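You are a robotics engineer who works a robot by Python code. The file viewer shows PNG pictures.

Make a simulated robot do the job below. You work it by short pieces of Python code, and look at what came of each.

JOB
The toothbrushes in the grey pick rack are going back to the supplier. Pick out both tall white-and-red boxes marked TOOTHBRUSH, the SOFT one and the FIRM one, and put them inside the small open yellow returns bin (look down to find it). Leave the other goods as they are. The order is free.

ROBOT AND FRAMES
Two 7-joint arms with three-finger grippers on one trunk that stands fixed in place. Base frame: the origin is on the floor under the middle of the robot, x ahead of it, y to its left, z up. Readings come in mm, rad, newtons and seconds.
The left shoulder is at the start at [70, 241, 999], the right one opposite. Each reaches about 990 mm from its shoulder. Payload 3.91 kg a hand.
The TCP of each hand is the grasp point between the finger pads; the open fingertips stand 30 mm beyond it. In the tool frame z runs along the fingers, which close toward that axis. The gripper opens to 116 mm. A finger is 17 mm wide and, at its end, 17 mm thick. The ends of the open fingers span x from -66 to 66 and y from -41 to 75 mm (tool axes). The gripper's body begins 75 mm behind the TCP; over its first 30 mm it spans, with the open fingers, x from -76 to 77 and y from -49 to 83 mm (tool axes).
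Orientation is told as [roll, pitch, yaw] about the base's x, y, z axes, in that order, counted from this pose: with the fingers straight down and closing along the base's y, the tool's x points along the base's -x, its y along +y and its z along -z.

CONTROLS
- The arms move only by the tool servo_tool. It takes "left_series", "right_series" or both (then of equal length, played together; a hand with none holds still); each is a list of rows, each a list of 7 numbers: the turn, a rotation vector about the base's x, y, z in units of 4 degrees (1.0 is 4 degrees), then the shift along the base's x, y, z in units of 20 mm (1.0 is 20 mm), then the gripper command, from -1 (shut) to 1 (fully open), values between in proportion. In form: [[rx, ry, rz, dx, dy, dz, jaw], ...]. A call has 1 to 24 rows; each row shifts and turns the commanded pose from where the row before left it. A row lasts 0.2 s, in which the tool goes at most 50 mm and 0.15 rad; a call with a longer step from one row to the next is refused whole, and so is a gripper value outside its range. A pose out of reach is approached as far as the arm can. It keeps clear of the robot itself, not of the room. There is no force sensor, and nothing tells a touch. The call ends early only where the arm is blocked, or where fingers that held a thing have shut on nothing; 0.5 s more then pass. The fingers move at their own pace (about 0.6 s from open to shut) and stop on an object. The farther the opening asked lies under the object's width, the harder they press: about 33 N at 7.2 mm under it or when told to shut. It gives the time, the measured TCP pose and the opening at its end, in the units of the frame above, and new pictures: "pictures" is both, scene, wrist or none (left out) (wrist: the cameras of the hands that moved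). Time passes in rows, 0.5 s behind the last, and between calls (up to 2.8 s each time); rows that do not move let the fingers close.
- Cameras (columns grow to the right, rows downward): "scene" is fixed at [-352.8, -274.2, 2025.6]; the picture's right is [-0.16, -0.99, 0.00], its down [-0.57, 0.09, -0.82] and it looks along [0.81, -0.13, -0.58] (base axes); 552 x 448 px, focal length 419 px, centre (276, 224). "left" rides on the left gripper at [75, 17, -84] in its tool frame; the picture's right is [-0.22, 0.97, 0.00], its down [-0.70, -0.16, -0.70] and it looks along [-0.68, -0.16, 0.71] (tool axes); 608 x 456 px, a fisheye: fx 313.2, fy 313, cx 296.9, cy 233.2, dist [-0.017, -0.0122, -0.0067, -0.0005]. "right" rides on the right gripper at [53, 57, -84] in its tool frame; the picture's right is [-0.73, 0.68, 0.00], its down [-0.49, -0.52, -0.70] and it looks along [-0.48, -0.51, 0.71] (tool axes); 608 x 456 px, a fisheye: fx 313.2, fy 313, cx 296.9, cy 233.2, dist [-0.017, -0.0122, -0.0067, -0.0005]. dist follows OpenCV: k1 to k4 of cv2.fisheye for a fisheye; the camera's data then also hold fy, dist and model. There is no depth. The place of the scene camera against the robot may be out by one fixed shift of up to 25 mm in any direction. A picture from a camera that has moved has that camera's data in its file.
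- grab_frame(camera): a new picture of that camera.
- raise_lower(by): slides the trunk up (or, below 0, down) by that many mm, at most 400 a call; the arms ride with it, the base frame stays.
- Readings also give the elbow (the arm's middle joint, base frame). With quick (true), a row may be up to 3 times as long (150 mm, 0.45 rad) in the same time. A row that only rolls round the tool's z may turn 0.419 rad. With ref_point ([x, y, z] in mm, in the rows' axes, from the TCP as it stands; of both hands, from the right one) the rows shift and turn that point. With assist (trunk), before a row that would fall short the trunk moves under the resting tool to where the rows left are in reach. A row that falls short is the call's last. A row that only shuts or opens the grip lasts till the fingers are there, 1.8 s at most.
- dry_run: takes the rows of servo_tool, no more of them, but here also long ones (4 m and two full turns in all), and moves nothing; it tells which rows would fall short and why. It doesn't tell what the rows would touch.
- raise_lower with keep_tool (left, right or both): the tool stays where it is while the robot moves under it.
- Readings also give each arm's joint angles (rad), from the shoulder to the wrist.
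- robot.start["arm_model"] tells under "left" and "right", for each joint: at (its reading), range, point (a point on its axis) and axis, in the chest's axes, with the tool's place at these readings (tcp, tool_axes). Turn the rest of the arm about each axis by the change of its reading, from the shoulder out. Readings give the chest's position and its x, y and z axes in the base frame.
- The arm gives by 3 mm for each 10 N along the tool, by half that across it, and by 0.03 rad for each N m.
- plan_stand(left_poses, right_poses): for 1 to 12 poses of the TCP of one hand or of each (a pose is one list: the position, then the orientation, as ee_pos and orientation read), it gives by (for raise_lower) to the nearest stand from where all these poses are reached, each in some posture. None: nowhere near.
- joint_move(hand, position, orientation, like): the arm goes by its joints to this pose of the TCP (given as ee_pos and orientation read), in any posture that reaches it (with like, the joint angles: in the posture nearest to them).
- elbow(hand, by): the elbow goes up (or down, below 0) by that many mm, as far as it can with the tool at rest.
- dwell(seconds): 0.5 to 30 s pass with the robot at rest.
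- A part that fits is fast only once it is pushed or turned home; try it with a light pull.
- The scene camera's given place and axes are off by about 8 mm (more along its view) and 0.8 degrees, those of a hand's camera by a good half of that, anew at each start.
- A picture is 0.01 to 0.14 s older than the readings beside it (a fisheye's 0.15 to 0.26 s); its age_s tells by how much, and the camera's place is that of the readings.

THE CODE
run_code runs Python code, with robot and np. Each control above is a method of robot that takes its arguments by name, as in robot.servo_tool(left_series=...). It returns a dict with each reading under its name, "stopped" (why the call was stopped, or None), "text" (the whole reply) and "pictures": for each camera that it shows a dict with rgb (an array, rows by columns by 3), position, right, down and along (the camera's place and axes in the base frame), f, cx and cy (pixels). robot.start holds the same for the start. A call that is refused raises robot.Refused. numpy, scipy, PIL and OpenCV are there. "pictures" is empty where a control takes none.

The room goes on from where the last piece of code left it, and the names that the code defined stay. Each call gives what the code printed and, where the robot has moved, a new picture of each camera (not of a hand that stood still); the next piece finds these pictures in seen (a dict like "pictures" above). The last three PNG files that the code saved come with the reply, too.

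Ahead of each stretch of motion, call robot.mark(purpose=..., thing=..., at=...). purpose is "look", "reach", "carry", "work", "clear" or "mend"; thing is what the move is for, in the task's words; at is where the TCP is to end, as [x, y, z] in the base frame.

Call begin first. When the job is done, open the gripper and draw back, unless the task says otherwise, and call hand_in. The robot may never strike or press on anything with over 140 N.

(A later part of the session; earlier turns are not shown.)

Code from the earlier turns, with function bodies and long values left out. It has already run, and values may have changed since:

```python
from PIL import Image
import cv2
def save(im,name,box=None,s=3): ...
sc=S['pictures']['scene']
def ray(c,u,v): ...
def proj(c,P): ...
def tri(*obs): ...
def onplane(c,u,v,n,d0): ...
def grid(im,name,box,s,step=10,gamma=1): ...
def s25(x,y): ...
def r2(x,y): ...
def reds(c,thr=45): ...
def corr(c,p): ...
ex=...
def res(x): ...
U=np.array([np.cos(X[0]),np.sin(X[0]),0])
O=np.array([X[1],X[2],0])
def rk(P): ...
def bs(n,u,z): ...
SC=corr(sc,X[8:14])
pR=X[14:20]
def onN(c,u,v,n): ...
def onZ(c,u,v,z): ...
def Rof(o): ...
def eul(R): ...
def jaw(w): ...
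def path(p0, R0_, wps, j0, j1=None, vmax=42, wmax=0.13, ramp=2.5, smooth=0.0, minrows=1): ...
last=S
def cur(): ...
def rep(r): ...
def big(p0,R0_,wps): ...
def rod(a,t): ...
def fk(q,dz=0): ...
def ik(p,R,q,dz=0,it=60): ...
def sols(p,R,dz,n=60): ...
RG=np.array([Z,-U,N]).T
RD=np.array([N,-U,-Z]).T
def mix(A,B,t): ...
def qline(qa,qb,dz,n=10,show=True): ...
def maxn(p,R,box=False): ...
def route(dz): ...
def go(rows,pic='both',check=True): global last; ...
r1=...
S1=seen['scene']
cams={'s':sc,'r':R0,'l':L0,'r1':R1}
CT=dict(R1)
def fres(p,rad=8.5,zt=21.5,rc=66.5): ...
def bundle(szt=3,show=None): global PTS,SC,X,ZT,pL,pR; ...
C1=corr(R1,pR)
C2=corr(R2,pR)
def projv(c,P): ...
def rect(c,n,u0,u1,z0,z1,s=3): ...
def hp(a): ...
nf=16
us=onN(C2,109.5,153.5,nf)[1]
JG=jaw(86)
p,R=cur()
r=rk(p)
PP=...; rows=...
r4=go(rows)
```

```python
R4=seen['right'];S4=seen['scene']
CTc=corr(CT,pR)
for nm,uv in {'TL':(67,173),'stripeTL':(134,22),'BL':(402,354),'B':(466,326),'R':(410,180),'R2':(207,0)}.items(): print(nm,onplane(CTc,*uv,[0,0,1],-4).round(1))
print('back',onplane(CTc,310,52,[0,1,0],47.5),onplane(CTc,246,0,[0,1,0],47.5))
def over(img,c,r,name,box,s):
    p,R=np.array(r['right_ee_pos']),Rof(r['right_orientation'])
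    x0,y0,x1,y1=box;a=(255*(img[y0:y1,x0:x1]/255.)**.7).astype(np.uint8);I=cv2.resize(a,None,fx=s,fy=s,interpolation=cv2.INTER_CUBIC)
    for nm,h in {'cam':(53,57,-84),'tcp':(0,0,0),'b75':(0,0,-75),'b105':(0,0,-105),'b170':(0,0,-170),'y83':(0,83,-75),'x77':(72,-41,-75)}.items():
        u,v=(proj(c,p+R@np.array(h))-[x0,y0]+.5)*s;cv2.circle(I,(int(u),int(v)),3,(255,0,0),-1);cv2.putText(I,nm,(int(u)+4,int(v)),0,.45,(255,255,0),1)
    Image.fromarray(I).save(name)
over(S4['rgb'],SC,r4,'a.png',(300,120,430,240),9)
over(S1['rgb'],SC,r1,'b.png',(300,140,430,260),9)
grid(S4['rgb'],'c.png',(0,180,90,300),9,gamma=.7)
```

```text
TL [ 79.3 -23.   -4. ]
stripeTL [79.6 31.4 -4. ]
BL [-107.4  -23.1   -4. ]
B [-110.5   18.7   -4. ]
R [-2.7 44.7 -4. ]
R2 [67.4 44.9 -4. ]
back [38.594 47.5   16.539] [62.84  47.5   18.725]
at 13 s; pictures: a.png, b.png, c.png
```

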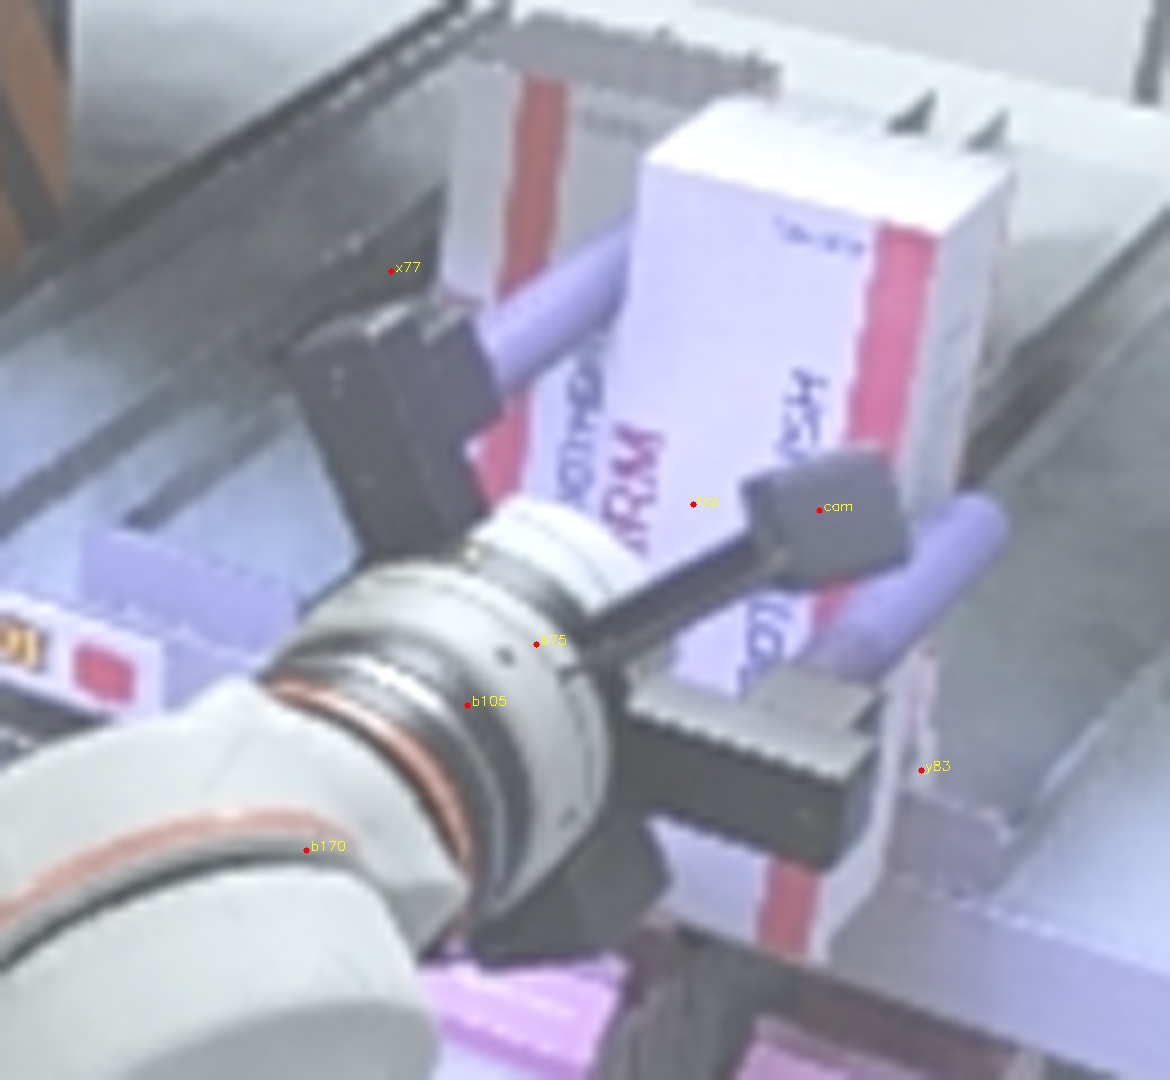

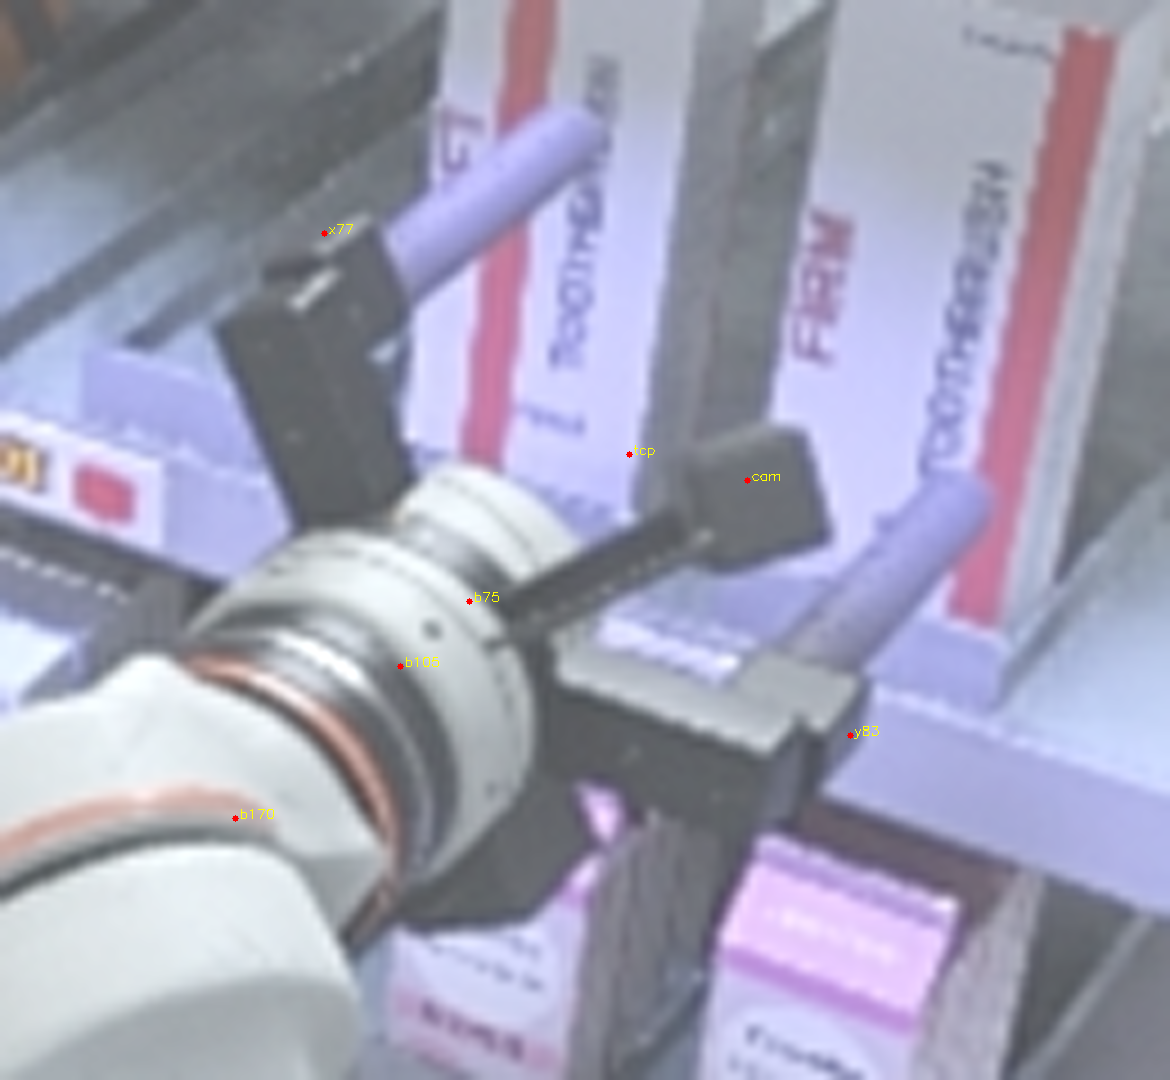

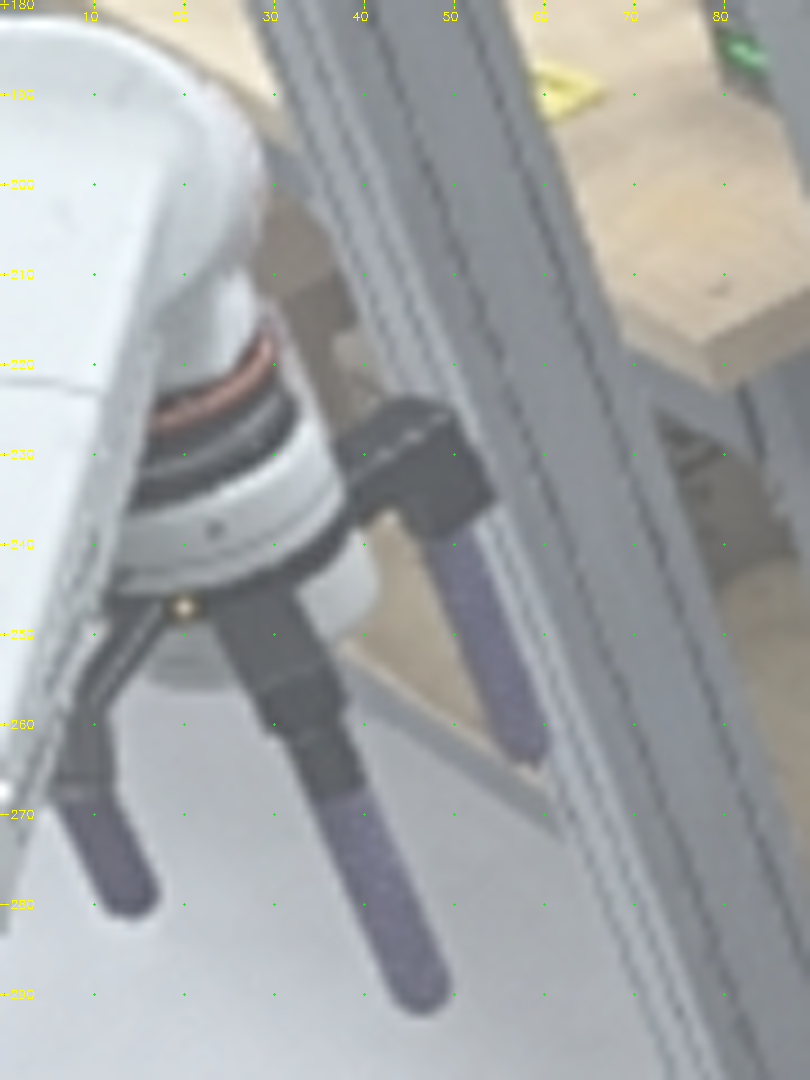

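```python
BP=np.array([[x,y,z] for x in (-110,80) for y in (-23,47) for z in (-5,41)])
Wc=[(bs(-130,180,1500),mix(RG,RD,.12)),(bs(-160,330,1280),mix(RG,RD,.38)),(bs(-200,410,1080),mix(RG,RD,.7)),(bs(-234,433,915),RD)]
rows,PP,RR=path(*cur(),Wc,JG,vmax=45,wmax=.13,ramp=3,smooth=2.5)
print(len(rows),[round(maxn(p,R.as_matrix(),True)) for p,R in zip(PP,RR)])
print([round(min((p+R.apply(BP))[:,2])) for p,R in zip(PP,RR)])
if len(rows)<=24: r5=go(rows)
```

```text
23 [-52, -52, -55, -58, -62, -66, -70, -72, -74, -76, -77, -78, -80, -83, -87, -92, -98, -105, -113, -123, -134, -145, -149, -149]
[1534, 1529, 1515, 1491, 1462, 1433, 1402, 1370, 1336, 1301, 1264, 1228, 1192, 1156, 1120, 1085, 1050, 1016, 983, 951, 919, 894, 879, 874]
stopped None t 18.4 tcp [ 549.7 -175.4  912.9] rack [-231.119  430.546  912.9  ] w 85.2
axes(N,U,Z)
 [[ 1.     0.001  0.005]
 [ 0.001 -1.     0.   ]
 [ 0.005  0.    -1.   ]]
q [1.707, 0.831, 1.756, 1.885, 0.913, 2.281, 1.04] elbow [-155.985   57.201 1040.8  ] chest [3.5, -0.6, 997.1]
at 18 s; pictures: scene, right
```

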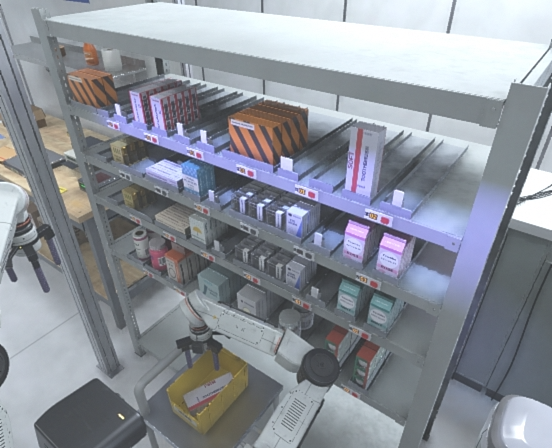

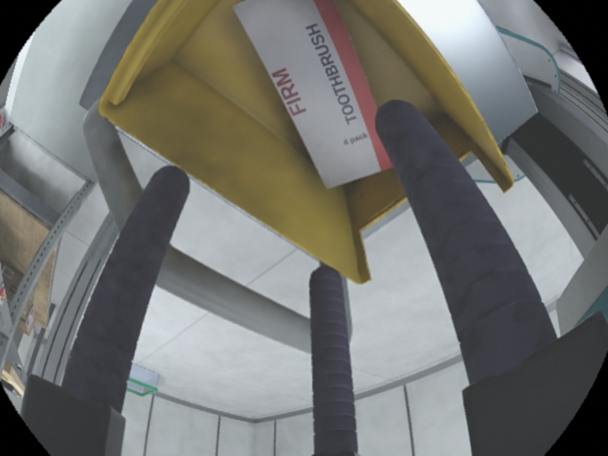

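```python
print(r5['text'])
R5=robot.grab_frame(camera='right')['pictures']['right'];S5=robot.grab_frame(camera='scene')['pictures']['scene'];L5=robot.grab_frame(camera='left')['pictures']['left']
grid(S5['rgb'],'a.png',(150,330,270,448),9,gamma=.8)
grid(R5['rgb'],'b.png',(80,0,530,300),3,20,gamma=.8)
grid(L5['rgb'],'c.png',(0,0,170,150),7,gamma=.8)
```

```text
t: 18.4
left_ee_pos: [613.2, 241.5, 1280.4]
left_orientation: [0.001, 0.001, 0.0]
left_width: 115.8
left_joint angles: [2.648, 0.087, 0.26, 0.641, 0.956, -2.733, 1.271]
left_elbow: [272.9, 266.1, 1308.8]
right_ee_pos: [549.7, -175.4, 912.9]
right_orientation: [0.0, 0.005, 2.357]
right_width: 85.2
right_joint angles: [1.707, 0.831, 1.756, 1.885, 0.913, 2.281, 1.04]
right_elbow: [338.8, -492.5, 1040.8]
right joints allow a turn about the tool's z of: [2.269, -4.189]
trunk travel left (down, up): [-536.0, 304.0]
chest position: [3.5, -0.6, 997.1]
chest axes: [[1.0, 0.0, -0.0041], [0.0, 1.0, 0.0006], [0.0041, -0.0006, 1.0]]
at 18 s; pictures: a.png, b.png, c.png
```

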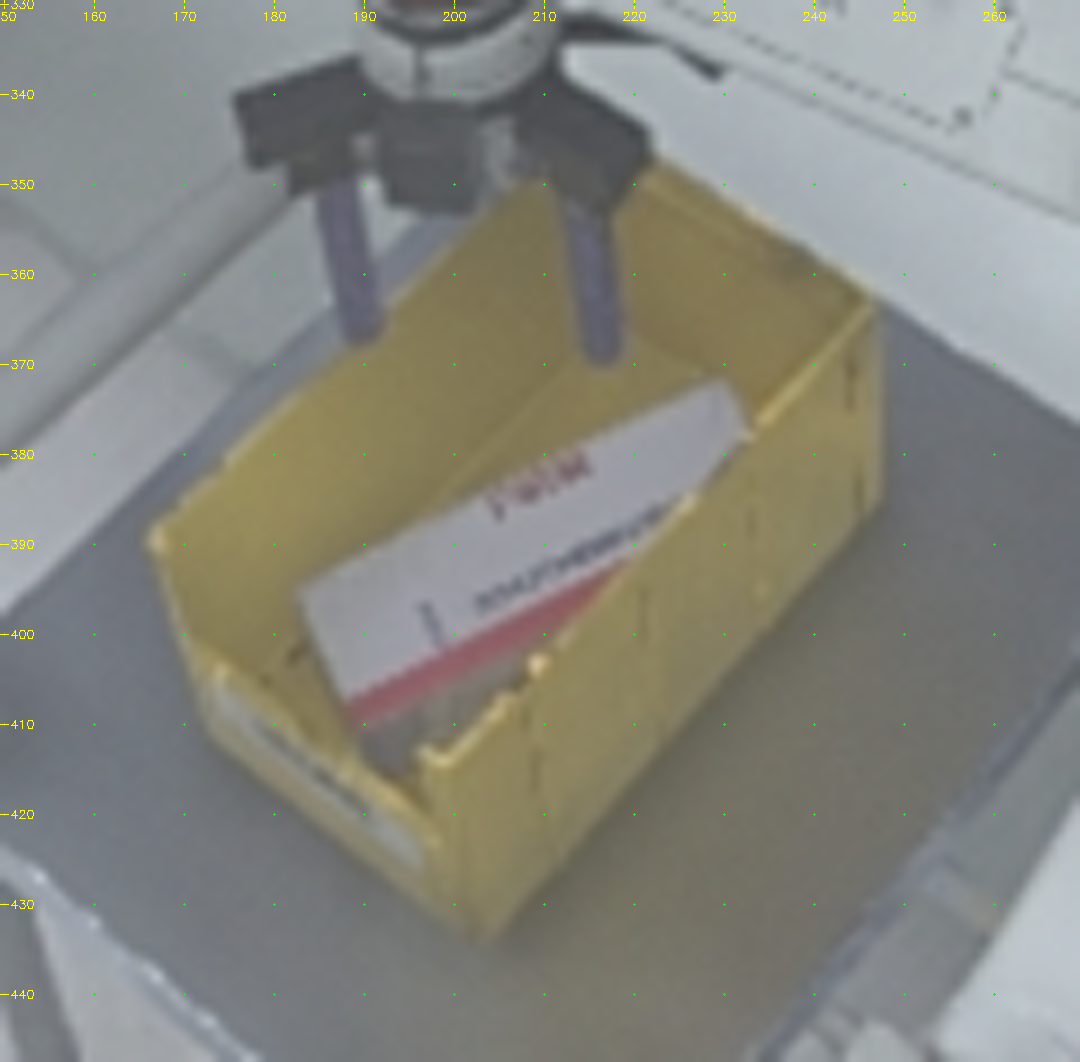

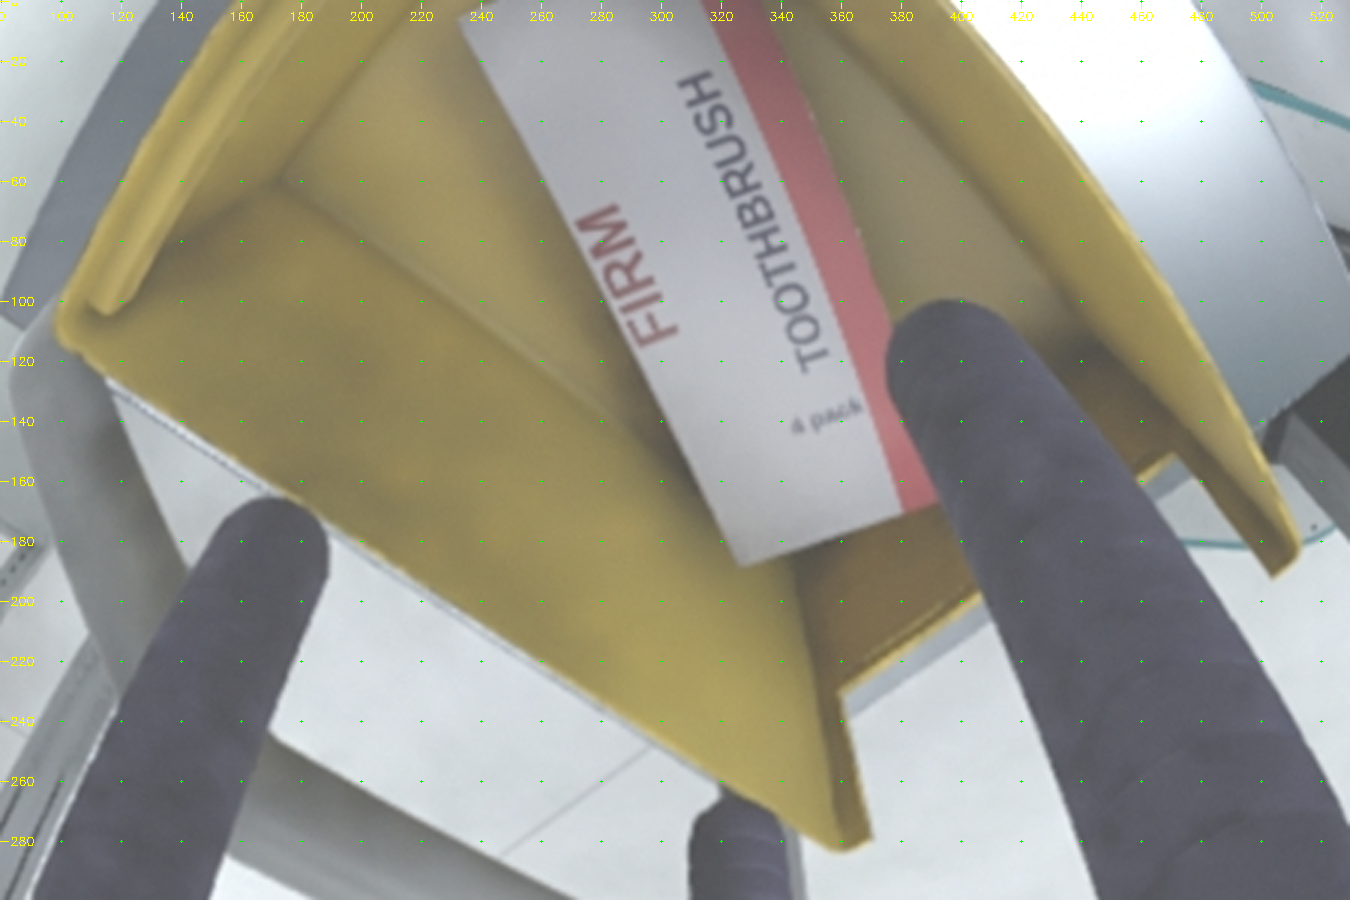

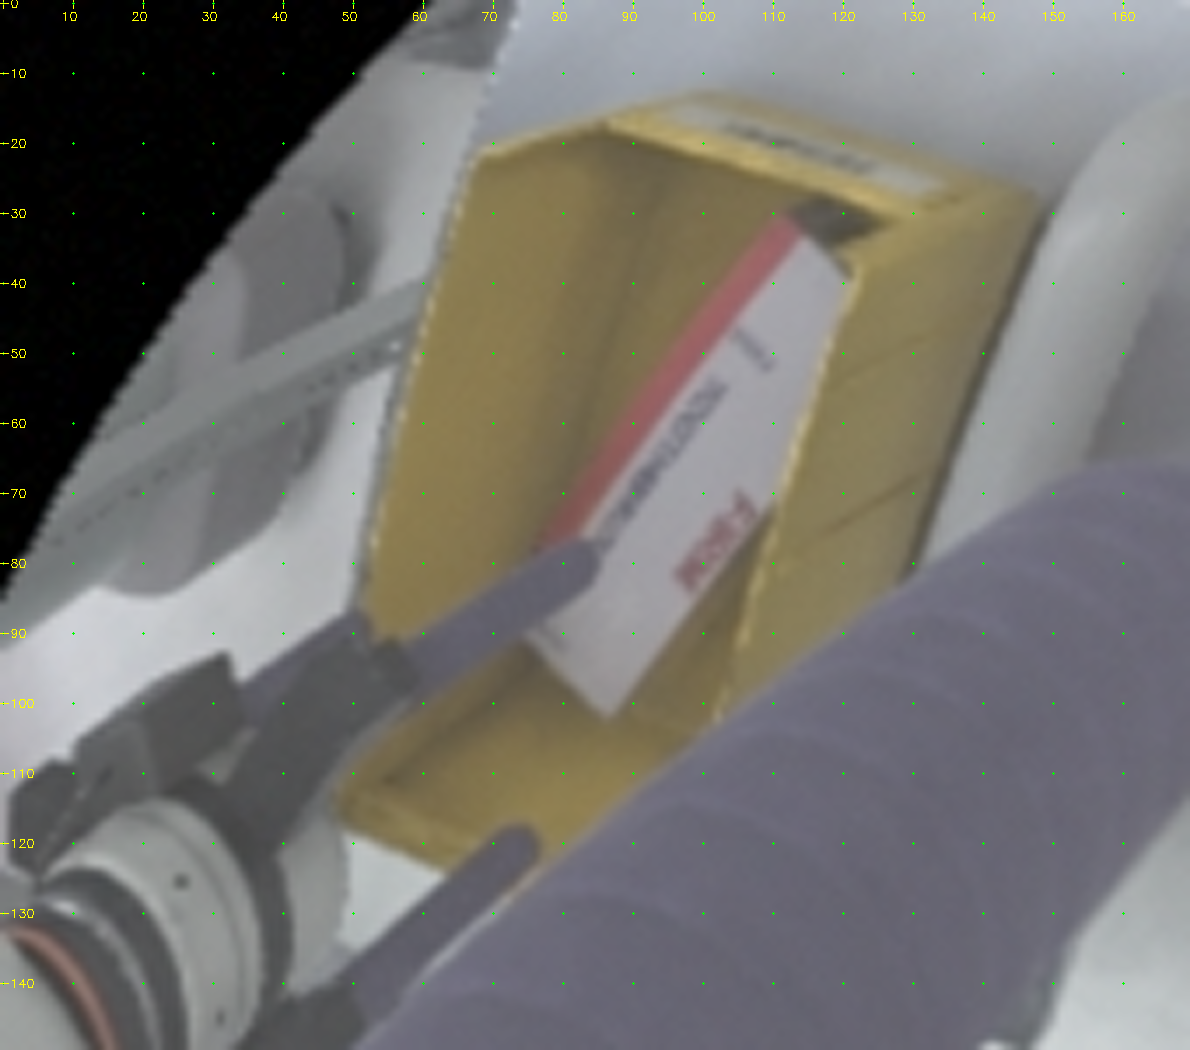

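```python
cams.update({'r5':R5,'l5':L5})
ex.update({'B_TL':[('r5',232,6),('s',229.7,371.5),('l5',86.5,102.3)],'B_BL':[('r5',327,188.5),('s',182.7,395.3)],'B_stB':[('r5',381,170.5),('s',188,408.2),('l5',114,32.3)],
'binFLt':[('s',166.5,389.7),('l',120.5,35.3),('r5',360,282)],'binFRt':[('s',197.5,414),('l',68,22),('r5',512,184)],'binRLt':[('r',333,47.5),('s',215.3,342.3),('r5',98,114)],'binRLin':[('r',322.5,35),('s',217.7,365.5),('r5',172,60)]})
bundle(3,('B_','bin','S_'))
C5=corr(R5,pR)
zr=np.mean([PTS[k][2] for k in ('binFLt','binFRt','binRLt')]);print(zr)
for nm,uv in {'Lrim1':(140,140),'Lrim2':(280,236),'Rrim1':(420,33),'Rrim2':(480,115),'rear':(140,25),'frontL':(370,279),'frontR':(504,192)}.items(): print(nm,onZ(C5,*uv,zr).round(1))
print('rear ledge',onZ(C5,150,57,zr-10),onZ(C5,125,98,zr-10))
print('lip',onN(C5,359,231,-361),onN(C5,471,152,-361))
```

```text
44.97530724625022 [-0.73  -1.715  0.   ] [ 200.258  798.323 1086.166 1286.334 1486.855] zt 21.066690327200416
[[-4.771 -8.169 -3.81   0.475 -0.237  0.015]
 [ 0.451 -7.216  5.624  0.248  0.374  0.123]
 [ 1.993 -4.533  4.227  0.191 -0.004  0.252]]
1.8040348691229402 19.908815707580118
binFLt [-358.3  487.   830.9] [0.9 1.6 1.8]
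binFRt [-357.7  342.6  832.8] [1.5 1.1 1.8]
binRRt [-127.2  343.   830.5] [1.5 1.9 4. ]
binFRb [-355.   345.2  707.6] [2.5 2.7 5. ]
binFLb [-357.3  487.7  707. ] [2.4 2.5 5.4]
binRRin [-132.9  347.9  713.9] [1.8 2.9 6.5]
S_TR [  12.8   47.8 1686.3] [5.4 1.9 0.7]
S_TRb [  51.8   47.2 1686.3] [5.8 2.5 0.8]
binRLt [-127.8  491.2  830.4] [2.  0.9 3.1]
binRLin [-132.2  483.9  713.9] [2.4 1.2 6.2]
binFlipL [-358.7  475.4  772.2] [2.2 2.5 4.8]
binFlipR [-363.3  357.7  789.9] [2.4 2.6 4.4]
B_TL [-149.3  407.4  752.5] [1.1 0.8 4.1]
B_BL [-313.   475.7  754.3] [1.  2.7 4. ]
B_stB [-334.6  428.2  752.6] [1.  1.4 2.5]
831.3604418707446
Lrim1 [-161.3  489.1  831.4]
Lrim2 [-274.1  491.6  831.4]
Rrim1 [-231.9  341.5  831.4]
Rrim2 [-293.4  339.8  831.4]
rear [-124.9  429.9  831.4]
frontL [-360.6  478.8  831.4]
frontR [-361.3  350.5  831.4]
rear ledge [-138.043  446.118  821.36 ] [-137.449  477.062  821.36 ]
lip [-361.     480.443  772.424] [-361.     351.743  774.158]
at 18 s; pictures: none, as the robot has not moved
```

```python
robot.mark(purpose='reach',thing='SOFT toothbrush box',at=[float(x) for x in bs(27,97,1601)])
Wc=[(bs(-200,410,1080),mix(RG,RD,.7)),(bs(-160,330,1280),mix(RG,RD,.38)),(bs(-130,200,1480),mix(RG,RD,.12)),(bs(-100,100,1597),RG),(bs(-40,97,1601),RG)]
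rows,PP,RR=path(*cur(),Wc,JG,1,vmax=44,wmax=.13,ramp=3,smooth=1.5)
for i,r in enumerate(rows): r[6]=1.0 if i>=1 else JG
print(len(rows),[round(maxn(p,R.as_matrix())) for p,R in zip(PP,RR)],[rk(p).round() for p in PP[-6:]])
if len(rows)<=24: r6=go(rows)
```

```text
23 [-146, -147, -148, -149, -140, -132, -124, -117, -111, -106, -101, -98, -95, -93, -91, -90, -88, -84, -80, -73, -56, -38, -17, -10] [array([-117.,  156., 1531.]), array([-107.,  131., 1561.]), array([ -88.,  112., 1583.]), array([ -68.,   98., 1599.]), array([ -47.,   97., 1601.]), array([ -40.,   97., 1601.])]
stopped None t 24.2 tcp [ 447.7 -548.7 1602.8] rack [ -39.245   94.478 1602.8  ] w 115.9
axes(N,U,Z)
 [[ 0.001  0.006  1.   ]
 [ 0.001 -1.     0.006]
 [ 1.     0.001 -0.001]]
q [2.709, 0.852, 1.728, 1.23, -0.028, 2.018, -0.22] elbow [-267.978  -58.635 1248.4  ] chest [2.9, -0.5, 1000.1]
at 24 s; pictures: scene, right
```

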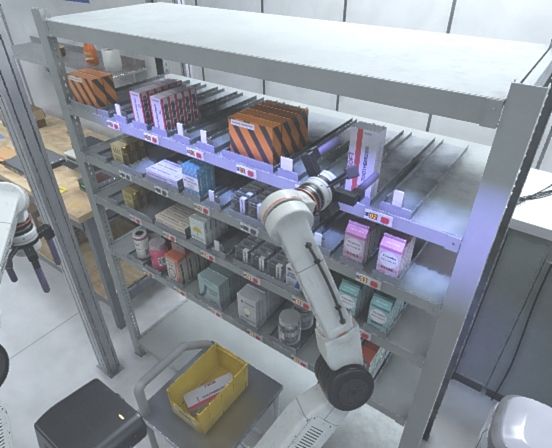

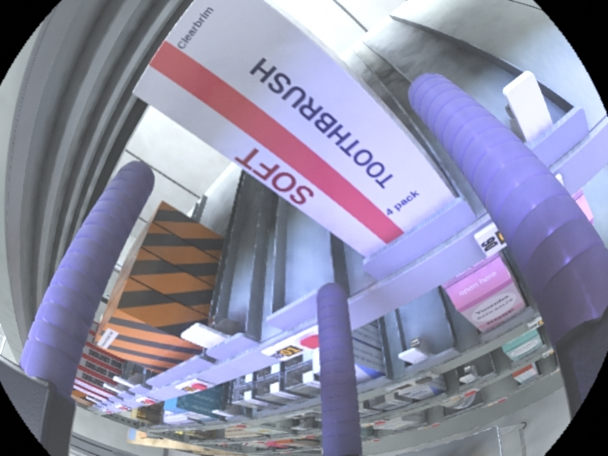

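```python
g=robot.grab_frame(camera='right');R6=g['pictures']['right'];C6=corr(R6,pR)
print(g['text']);print(rk(R6['position']),rk(r6['pictures']['right']['position']))
for n in range(8,22,2):
    out=[]
    for C in (C1,C2):
        a=hp(rect(C,n,120,45,1535,1645));b=hp(rect(C6,n,120,45,1535,1645))
        m=cv2.matchTemplate(a,b[18:-18,18:-18],cv2.TM_CCOEFF_NORMED);out+=[m.max().round(3),(np.array(np.unravel_index(m.argmax(),m.shape))-18)/3]
    print(n,out)
I=rect(C6,14,150,10,1480,1720,4)
for u in range(20,150,10): cv2.line(I,((150-u)*4,130),((150-u)*4,150),(255,255,0),1);cv2.putText(I,str(u),((150-u)*4-12,125),0,.4,(255,255,0),1)
for z in range(1490,1720,10): cv2.putText(I,'-'+str(z),(0,(1720-z)*4+4),0,.4,(255,255,0),1)
Image.fromarray(I).save('a.png')
```

```text
taken
[-123.385   38.749 1655.2  ] [-123.385   38.749 1655.2  ]
8 [np.float32(0.914), array([-1.333,  1.   ]), np.float32(0.88), array([0.   , 4.667])]
10 [np.float32(0.943), array([-1.667,  0.333]), np.float32(0.895), array([0., 3.])]
12 [np.float32(0.951), array([-2.   , -0.333]), np.float32(0.906), array([0.   , 1.333])]
14 [np.float32(0.944), array([-2., -1.]), np.float32(0.91), array([ 0.333, -0.333])]
16 [np.float32(0.926), array([-2.333, -1.667]), np.float32(0.924), array([ 0.333, -2.   ])]
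18 [np.float32(0.907), array([-2.333, -2.333]), np.float32(0.937), array([ 0.333, -3.667])]
20 [np.float32(0.878), array([-2.333, -3.   ]), np.float32(0.94), array([ 0.667, -5.333])]
at 24 s; pictures: a.png
```

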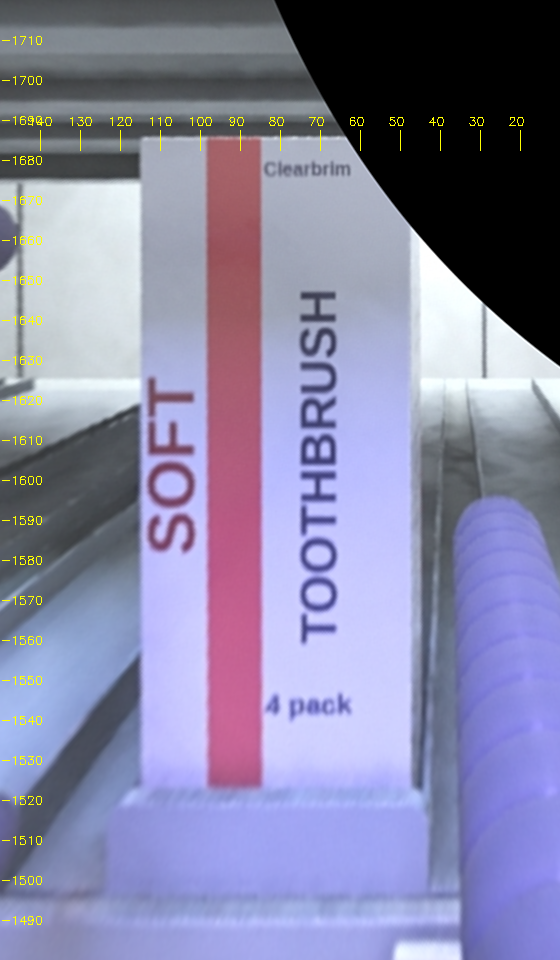

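```python
rows,PP,RR=path(*cur(),[(bs(26,94.5,1601),RG)],1,vmax=18,ramp=1.5)
r7=go(rows+[[0,0,0,0,0,0,-1]])
R7=last['pictures']['right']
grid(R7['rgb'],'a.png',(0,0,608,456),2,20)
```

```text
stopped None t 26.6 tcp [ 495.4 -592.6 1601.4] rack [  25.526   97.172 1601.4  ] w 88.1
axes(N,U,Z)
 [[ 0.001 -0.004  1.   ]
 [ 0.004 -1.    -0.004]
 [ 1.     0.004 -0.001]]
q [2.627, 0.831, 1.77, 1.082, 0.019, 1.827, -0.171] elbow [-258.08   -41.663 1241.4  ] chest [3.1, -0.4, 1000.1]
at 27 s; pictures: scene, right, a.png
```

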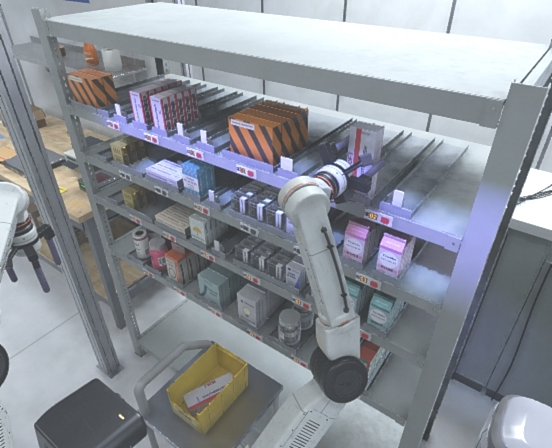

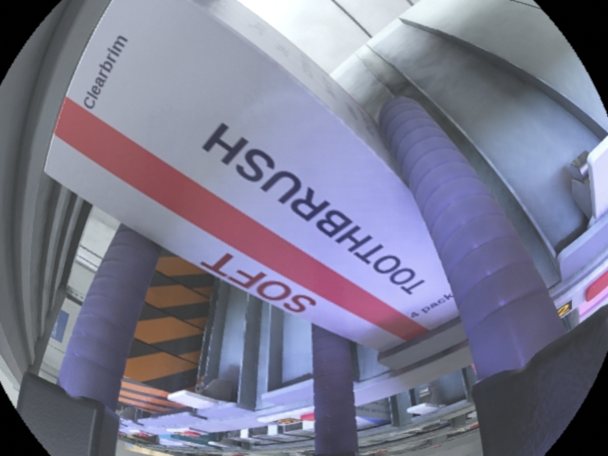

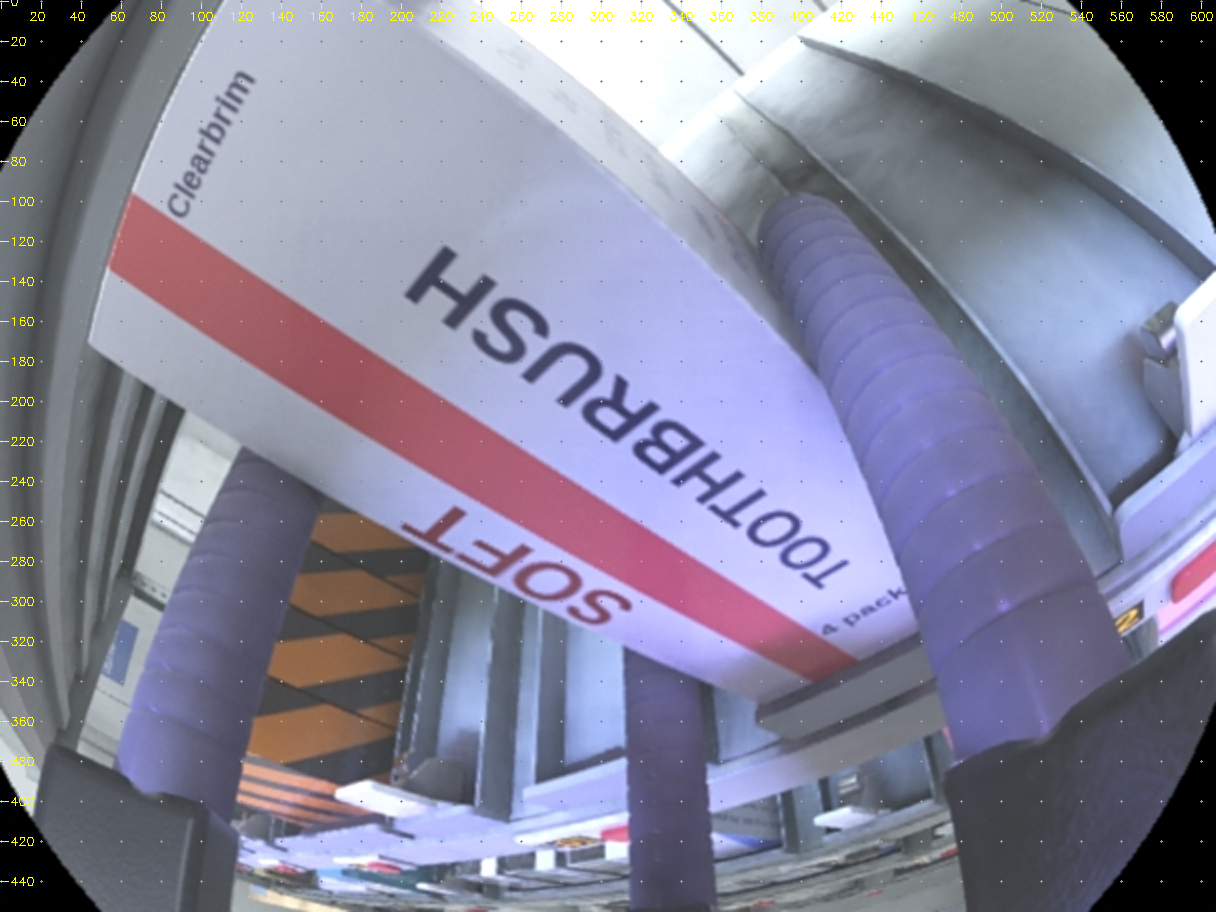

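```python
robot.mark(purpose='carry',thing='SOFT toothbrush box',at=[float(x) for x in bs(-242,431,786)])
p,R=cur();r=rk(p);r[1]=96.5
rows,PP,RR=path(p,R,[(bs(r[0]+1,r[1],r[2]+39),RG),(bs(-20,r[1],r[2]+40),RG),(bs(-85,r[1],r[2]+36),RG)],-1,vmax=18,ramp=2,smooth=.5)
r8=go(rows)
R8=last['pictures']['right']
```

```text
stopped None t 29.3 tcp [ 418.4 -514.6 1636. ] rack [ -84.076   97.868 1636.   ] w 88.1
axes(N,U,Z)
 [[-0.    -0.     1.   ]
 [-0.001 -1.    -0.   ]
 [ 1.    -0.001  0.   ]]
q [2.793, 0.752, 1.695, 1.145, -0.04, 2.082, -0.274] elbow [-290.748  -48.313 1274.4  ] chest [2.9, -0.5, 999.8]
at 29 s; pictures: scene, right
```

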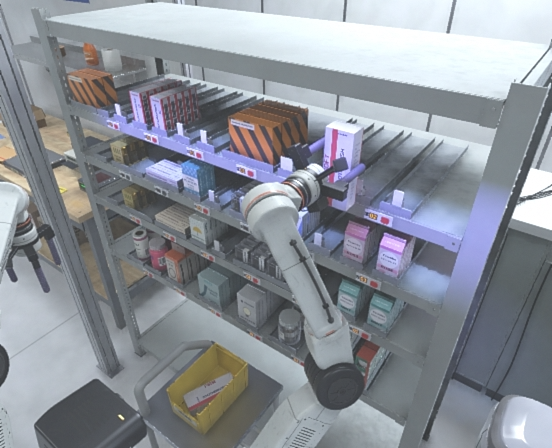

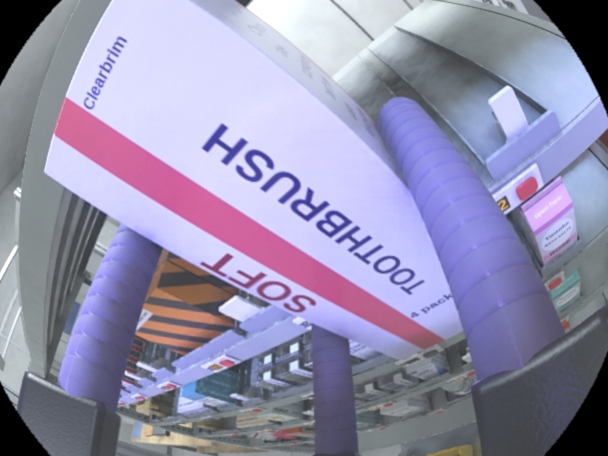

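```python
CTc=corr(CT,pR)
for zf in (-13,-15):
    print([ (nm,onplane(CTc,*uv,[0,0,1],zf).round(1)) for nm,uv in {'TL':(44,171),'BL':(398,360),'R':(400,176),'R2':(194,0)}.items()])
def slip(a,b):
    out=[]
    for (x0,y0,x1,y1) in ((195,115,270,180),(370,240,430,300),(80,30,130,112)):
        A=hp(a['rgb'])[y0:y1,x0:x1];Bb=hp(b['rgb'])[y0-28:y1+28,x0-28:x1+28]
        m=cv2.matchTemplate(Bb,A,cv2.TM_CCOEFF_NORMED);out.append((round(float(m.max()),2),tuple(int(k)-28 for k in np.unravel_index(m.argmax(),m.shape))))
    return out
print(slip(R7,R8))
BP=np.array([[x,y,z] for x in (-100,86) for y in (-23,47) for z in (-15,30)])
Wc=[(bs(-130,220,1480),mix(RG,RD,.12)),(bs(-165,340,1280),mix(RG,RD,.35)),(bs(-205,415,1070),mix(RG,RD,.6))]
rows,PP,RR=path(*cur(),Wc,-1,vmax=40,wmax=.13,ramp=4,smooth=2.5)
print(len(rows),[round(maxn(p,R.as_matrix(),True)) for p,R in zip(PP,RR)])
d=robot.dry_run(right_series=big(*cur(),Wc+[(bs(-240,430,900),RD),(bs(-240,430,786),RD),(bs(-240,430,950),RD)]))['text'];print(d)
if len(rows)<=24 and 'every row' in d:
    r9=go(rows);print(slip(R8,last['pictures']['right']))
```

```text
[('TL', array([ 84.4, -18. , -13. ])), ('BL', array([-92.8, -18.8, -13. ])), ('R', array([  7.2,  45. , -13. ])), ('R2', array([ 67.8,  45.1, -13. ]))]
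[('TL', array([ 83.4, -15.5, -15. ])), ('BL', array([-88. , -16.4, -15. ])), ('R', array([  8.7,  45.4, -15. ])), ('R2', array([ 67.3,  45.5, -15. ]))]
[(0.99, (0, 0)), (0.99, (0, 0)), (0.99, (1, 0))]
21 [-54, -55, -57, -61, -66, -71, -76, -80, -84, -86, -88, -90, -92, -94, -97, -100, -104, -108, -112, -115, -117, -118]
every row is in reach
stopped None t 34.6 tcp [ 554.2 -205.9 1070.9] rack [-206.368  412.164 1070.9  ] w 88.1
axes(N,U,Z)
 [[ 0.809 -0.006  0.588]
 [-0.004 -1.    -0.005]
 [ 0.588  0.002 -0.809]]
q [2.278, 0.726, 1.431, 1.944, 0.6, 2.487, 0.888] elbow [-205.269   50.62  1190.9  ] chest [3.6, -0.6, 998.4]
[(1.0, (0, 0)), (0.99, (0, 0)), (0.71, (0, 0))]
at 35 s; pictures: scene, right
```

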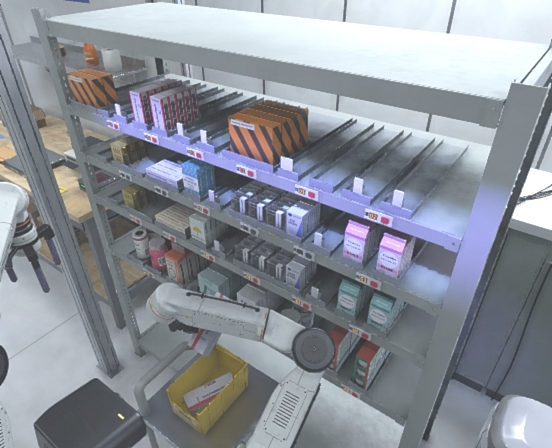

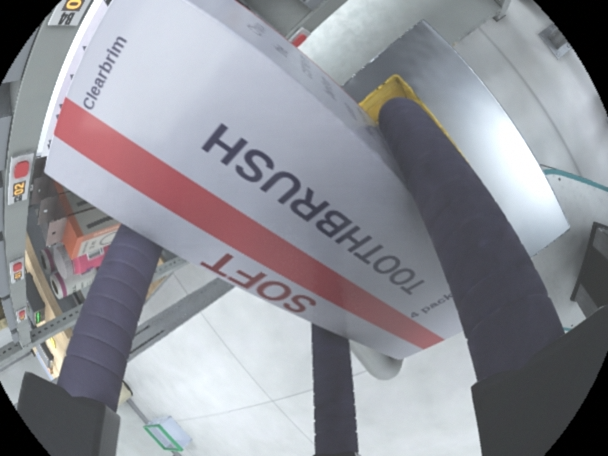

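```python
Wc=[(bs(-243,430,890),RD),(bs(-243,430,787),RD)]
rows,PP,RR=path(*cur(),Wc,-1,vmax=22,wmax=.1,ramp=4,smooth=1)
for p,R in zip(PP,RR):
    Q=np.array([rk(x) for x in p+R.apply(BP)]);print(Q.min(0).round(),Q.max(0).round())
r10=go(rows);print(slip(R8,last['pictures']['right']))
```

```text
[-296.  365.  988.] [-119.  436. 1134.]
[-297.  365.  986.] [-119.  436. 1131.]
[-300.  366.  980.] [-120.  437. 1121.]
[-304.  367.  970.] [-122.  438. 1106.]
[-310.  369.  957.] [-124.  440. 1084.]
[-316.  371.  942.] [-128.  441. 1059.]
[-322.  373.  928.] [-131.  443. 1034.]
[-327.  375.  914.] [-136.  445. 1009.]
[-332.  377.  900.] [-140.  447.  983.]
[-336.  379.  887.] [-145.  449.  957.]
[-340.  381.  873.] [-151.  451.  931.]
[-342.  382.  858.] [-155.  452.  907.]
[-343.  383.  839.] [-157.  453.  884.]
[-343.  383.  819.] [-157.  453.  864.]
[-343.  383.  798.] [-157.  453.  843.]
[-343.  383.  780.] [-157.  453.  825.]
[-343.  383.  767.] [-157.  453.  812.]
[-343.  383.  760.] [-157.  453.  805.]
[-343.  383.  757.] [-157.  453.  802.]
stopped None t 38.7 tcp [ 543.8 -167.3  787.5] rack [-241.019  432.1    787.5  ] w 88.1
axes(N,U,Z)
 [[ 1.     0.005 -0.001]
 [ 0.005 -1.     0.002]
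 [-0.001 -0.002 -1.   ]]
q [1.484, 0.859, 1.707, 1.97, 0.864, 2.03, 1.21] elbow [-151.529   48.646  981.1  ] chest [3.8, -0.8, 998.7]
[(0.99, (0, 0)), (0.98, (0, 0)), (0.97, (0, 0))]
at 39 s; pictures: scene, right
```

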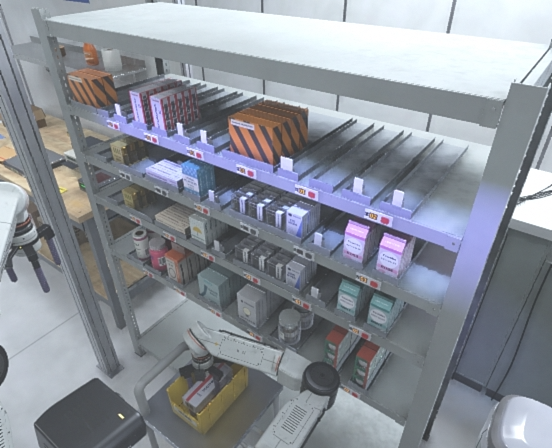

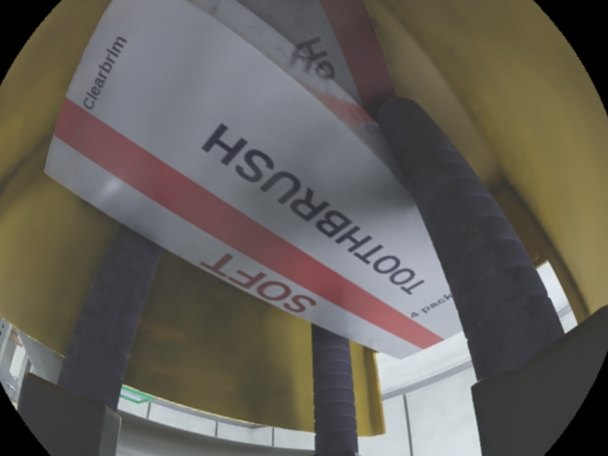

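```python
p,R=cur();top=bs(-241,432,965)
robot.mark(purpose='clear',thing='SOFT toothbrush box',at=[float(x) for x in top])
JO=jaw(108)
up,PP,RR=path(p-[0,0,3],R,[(top,R)],JO,vmax=30,ramp=3)
for r_,q in zip(up,PP[1:]):
    if q[2]>890: r_[6]=1.0
r11=go([[0,0,0,0,0,-.15,-1],[0,0,0,0,0,0,JO],[0,0,0,0,0,0,JO]]+up)
R11=last['pictures']['right'];S11=last['pictures']['scene'];L11=robot.grab_frame(camera='left')['pictures']['left']
grid(S11['rgb'],'a.png',(150,330,270,448),8,gamma=.8)
grid(L11['rgb'],'b.png',(0,0,170,150),6,gamma=.8)
save(np.hstack([sc['rgb'],S11['rgb']]),'c.png',None,1.7)
```

```text
stopped None t 42.2 tcp [ 541.6 -167.8  964.3] rack [-242.22   430.191  964.3  ] w 116.3
axes(N,U,Z)
 [[ 1.     0.004 -0.002]
 [ 0.004 -1.     0.007]
 [-0.002 -0.007 -1.   ]]
q [1.831, 0.805, 1.731, 1.85, 0.983, 2.334, 1.018] elbow [-161.288   60.666 1073.8  ] chest [3.8, -0.8, 998.5]
at 42 s; pictures: scene, right, a.png, b.png, c.png
```

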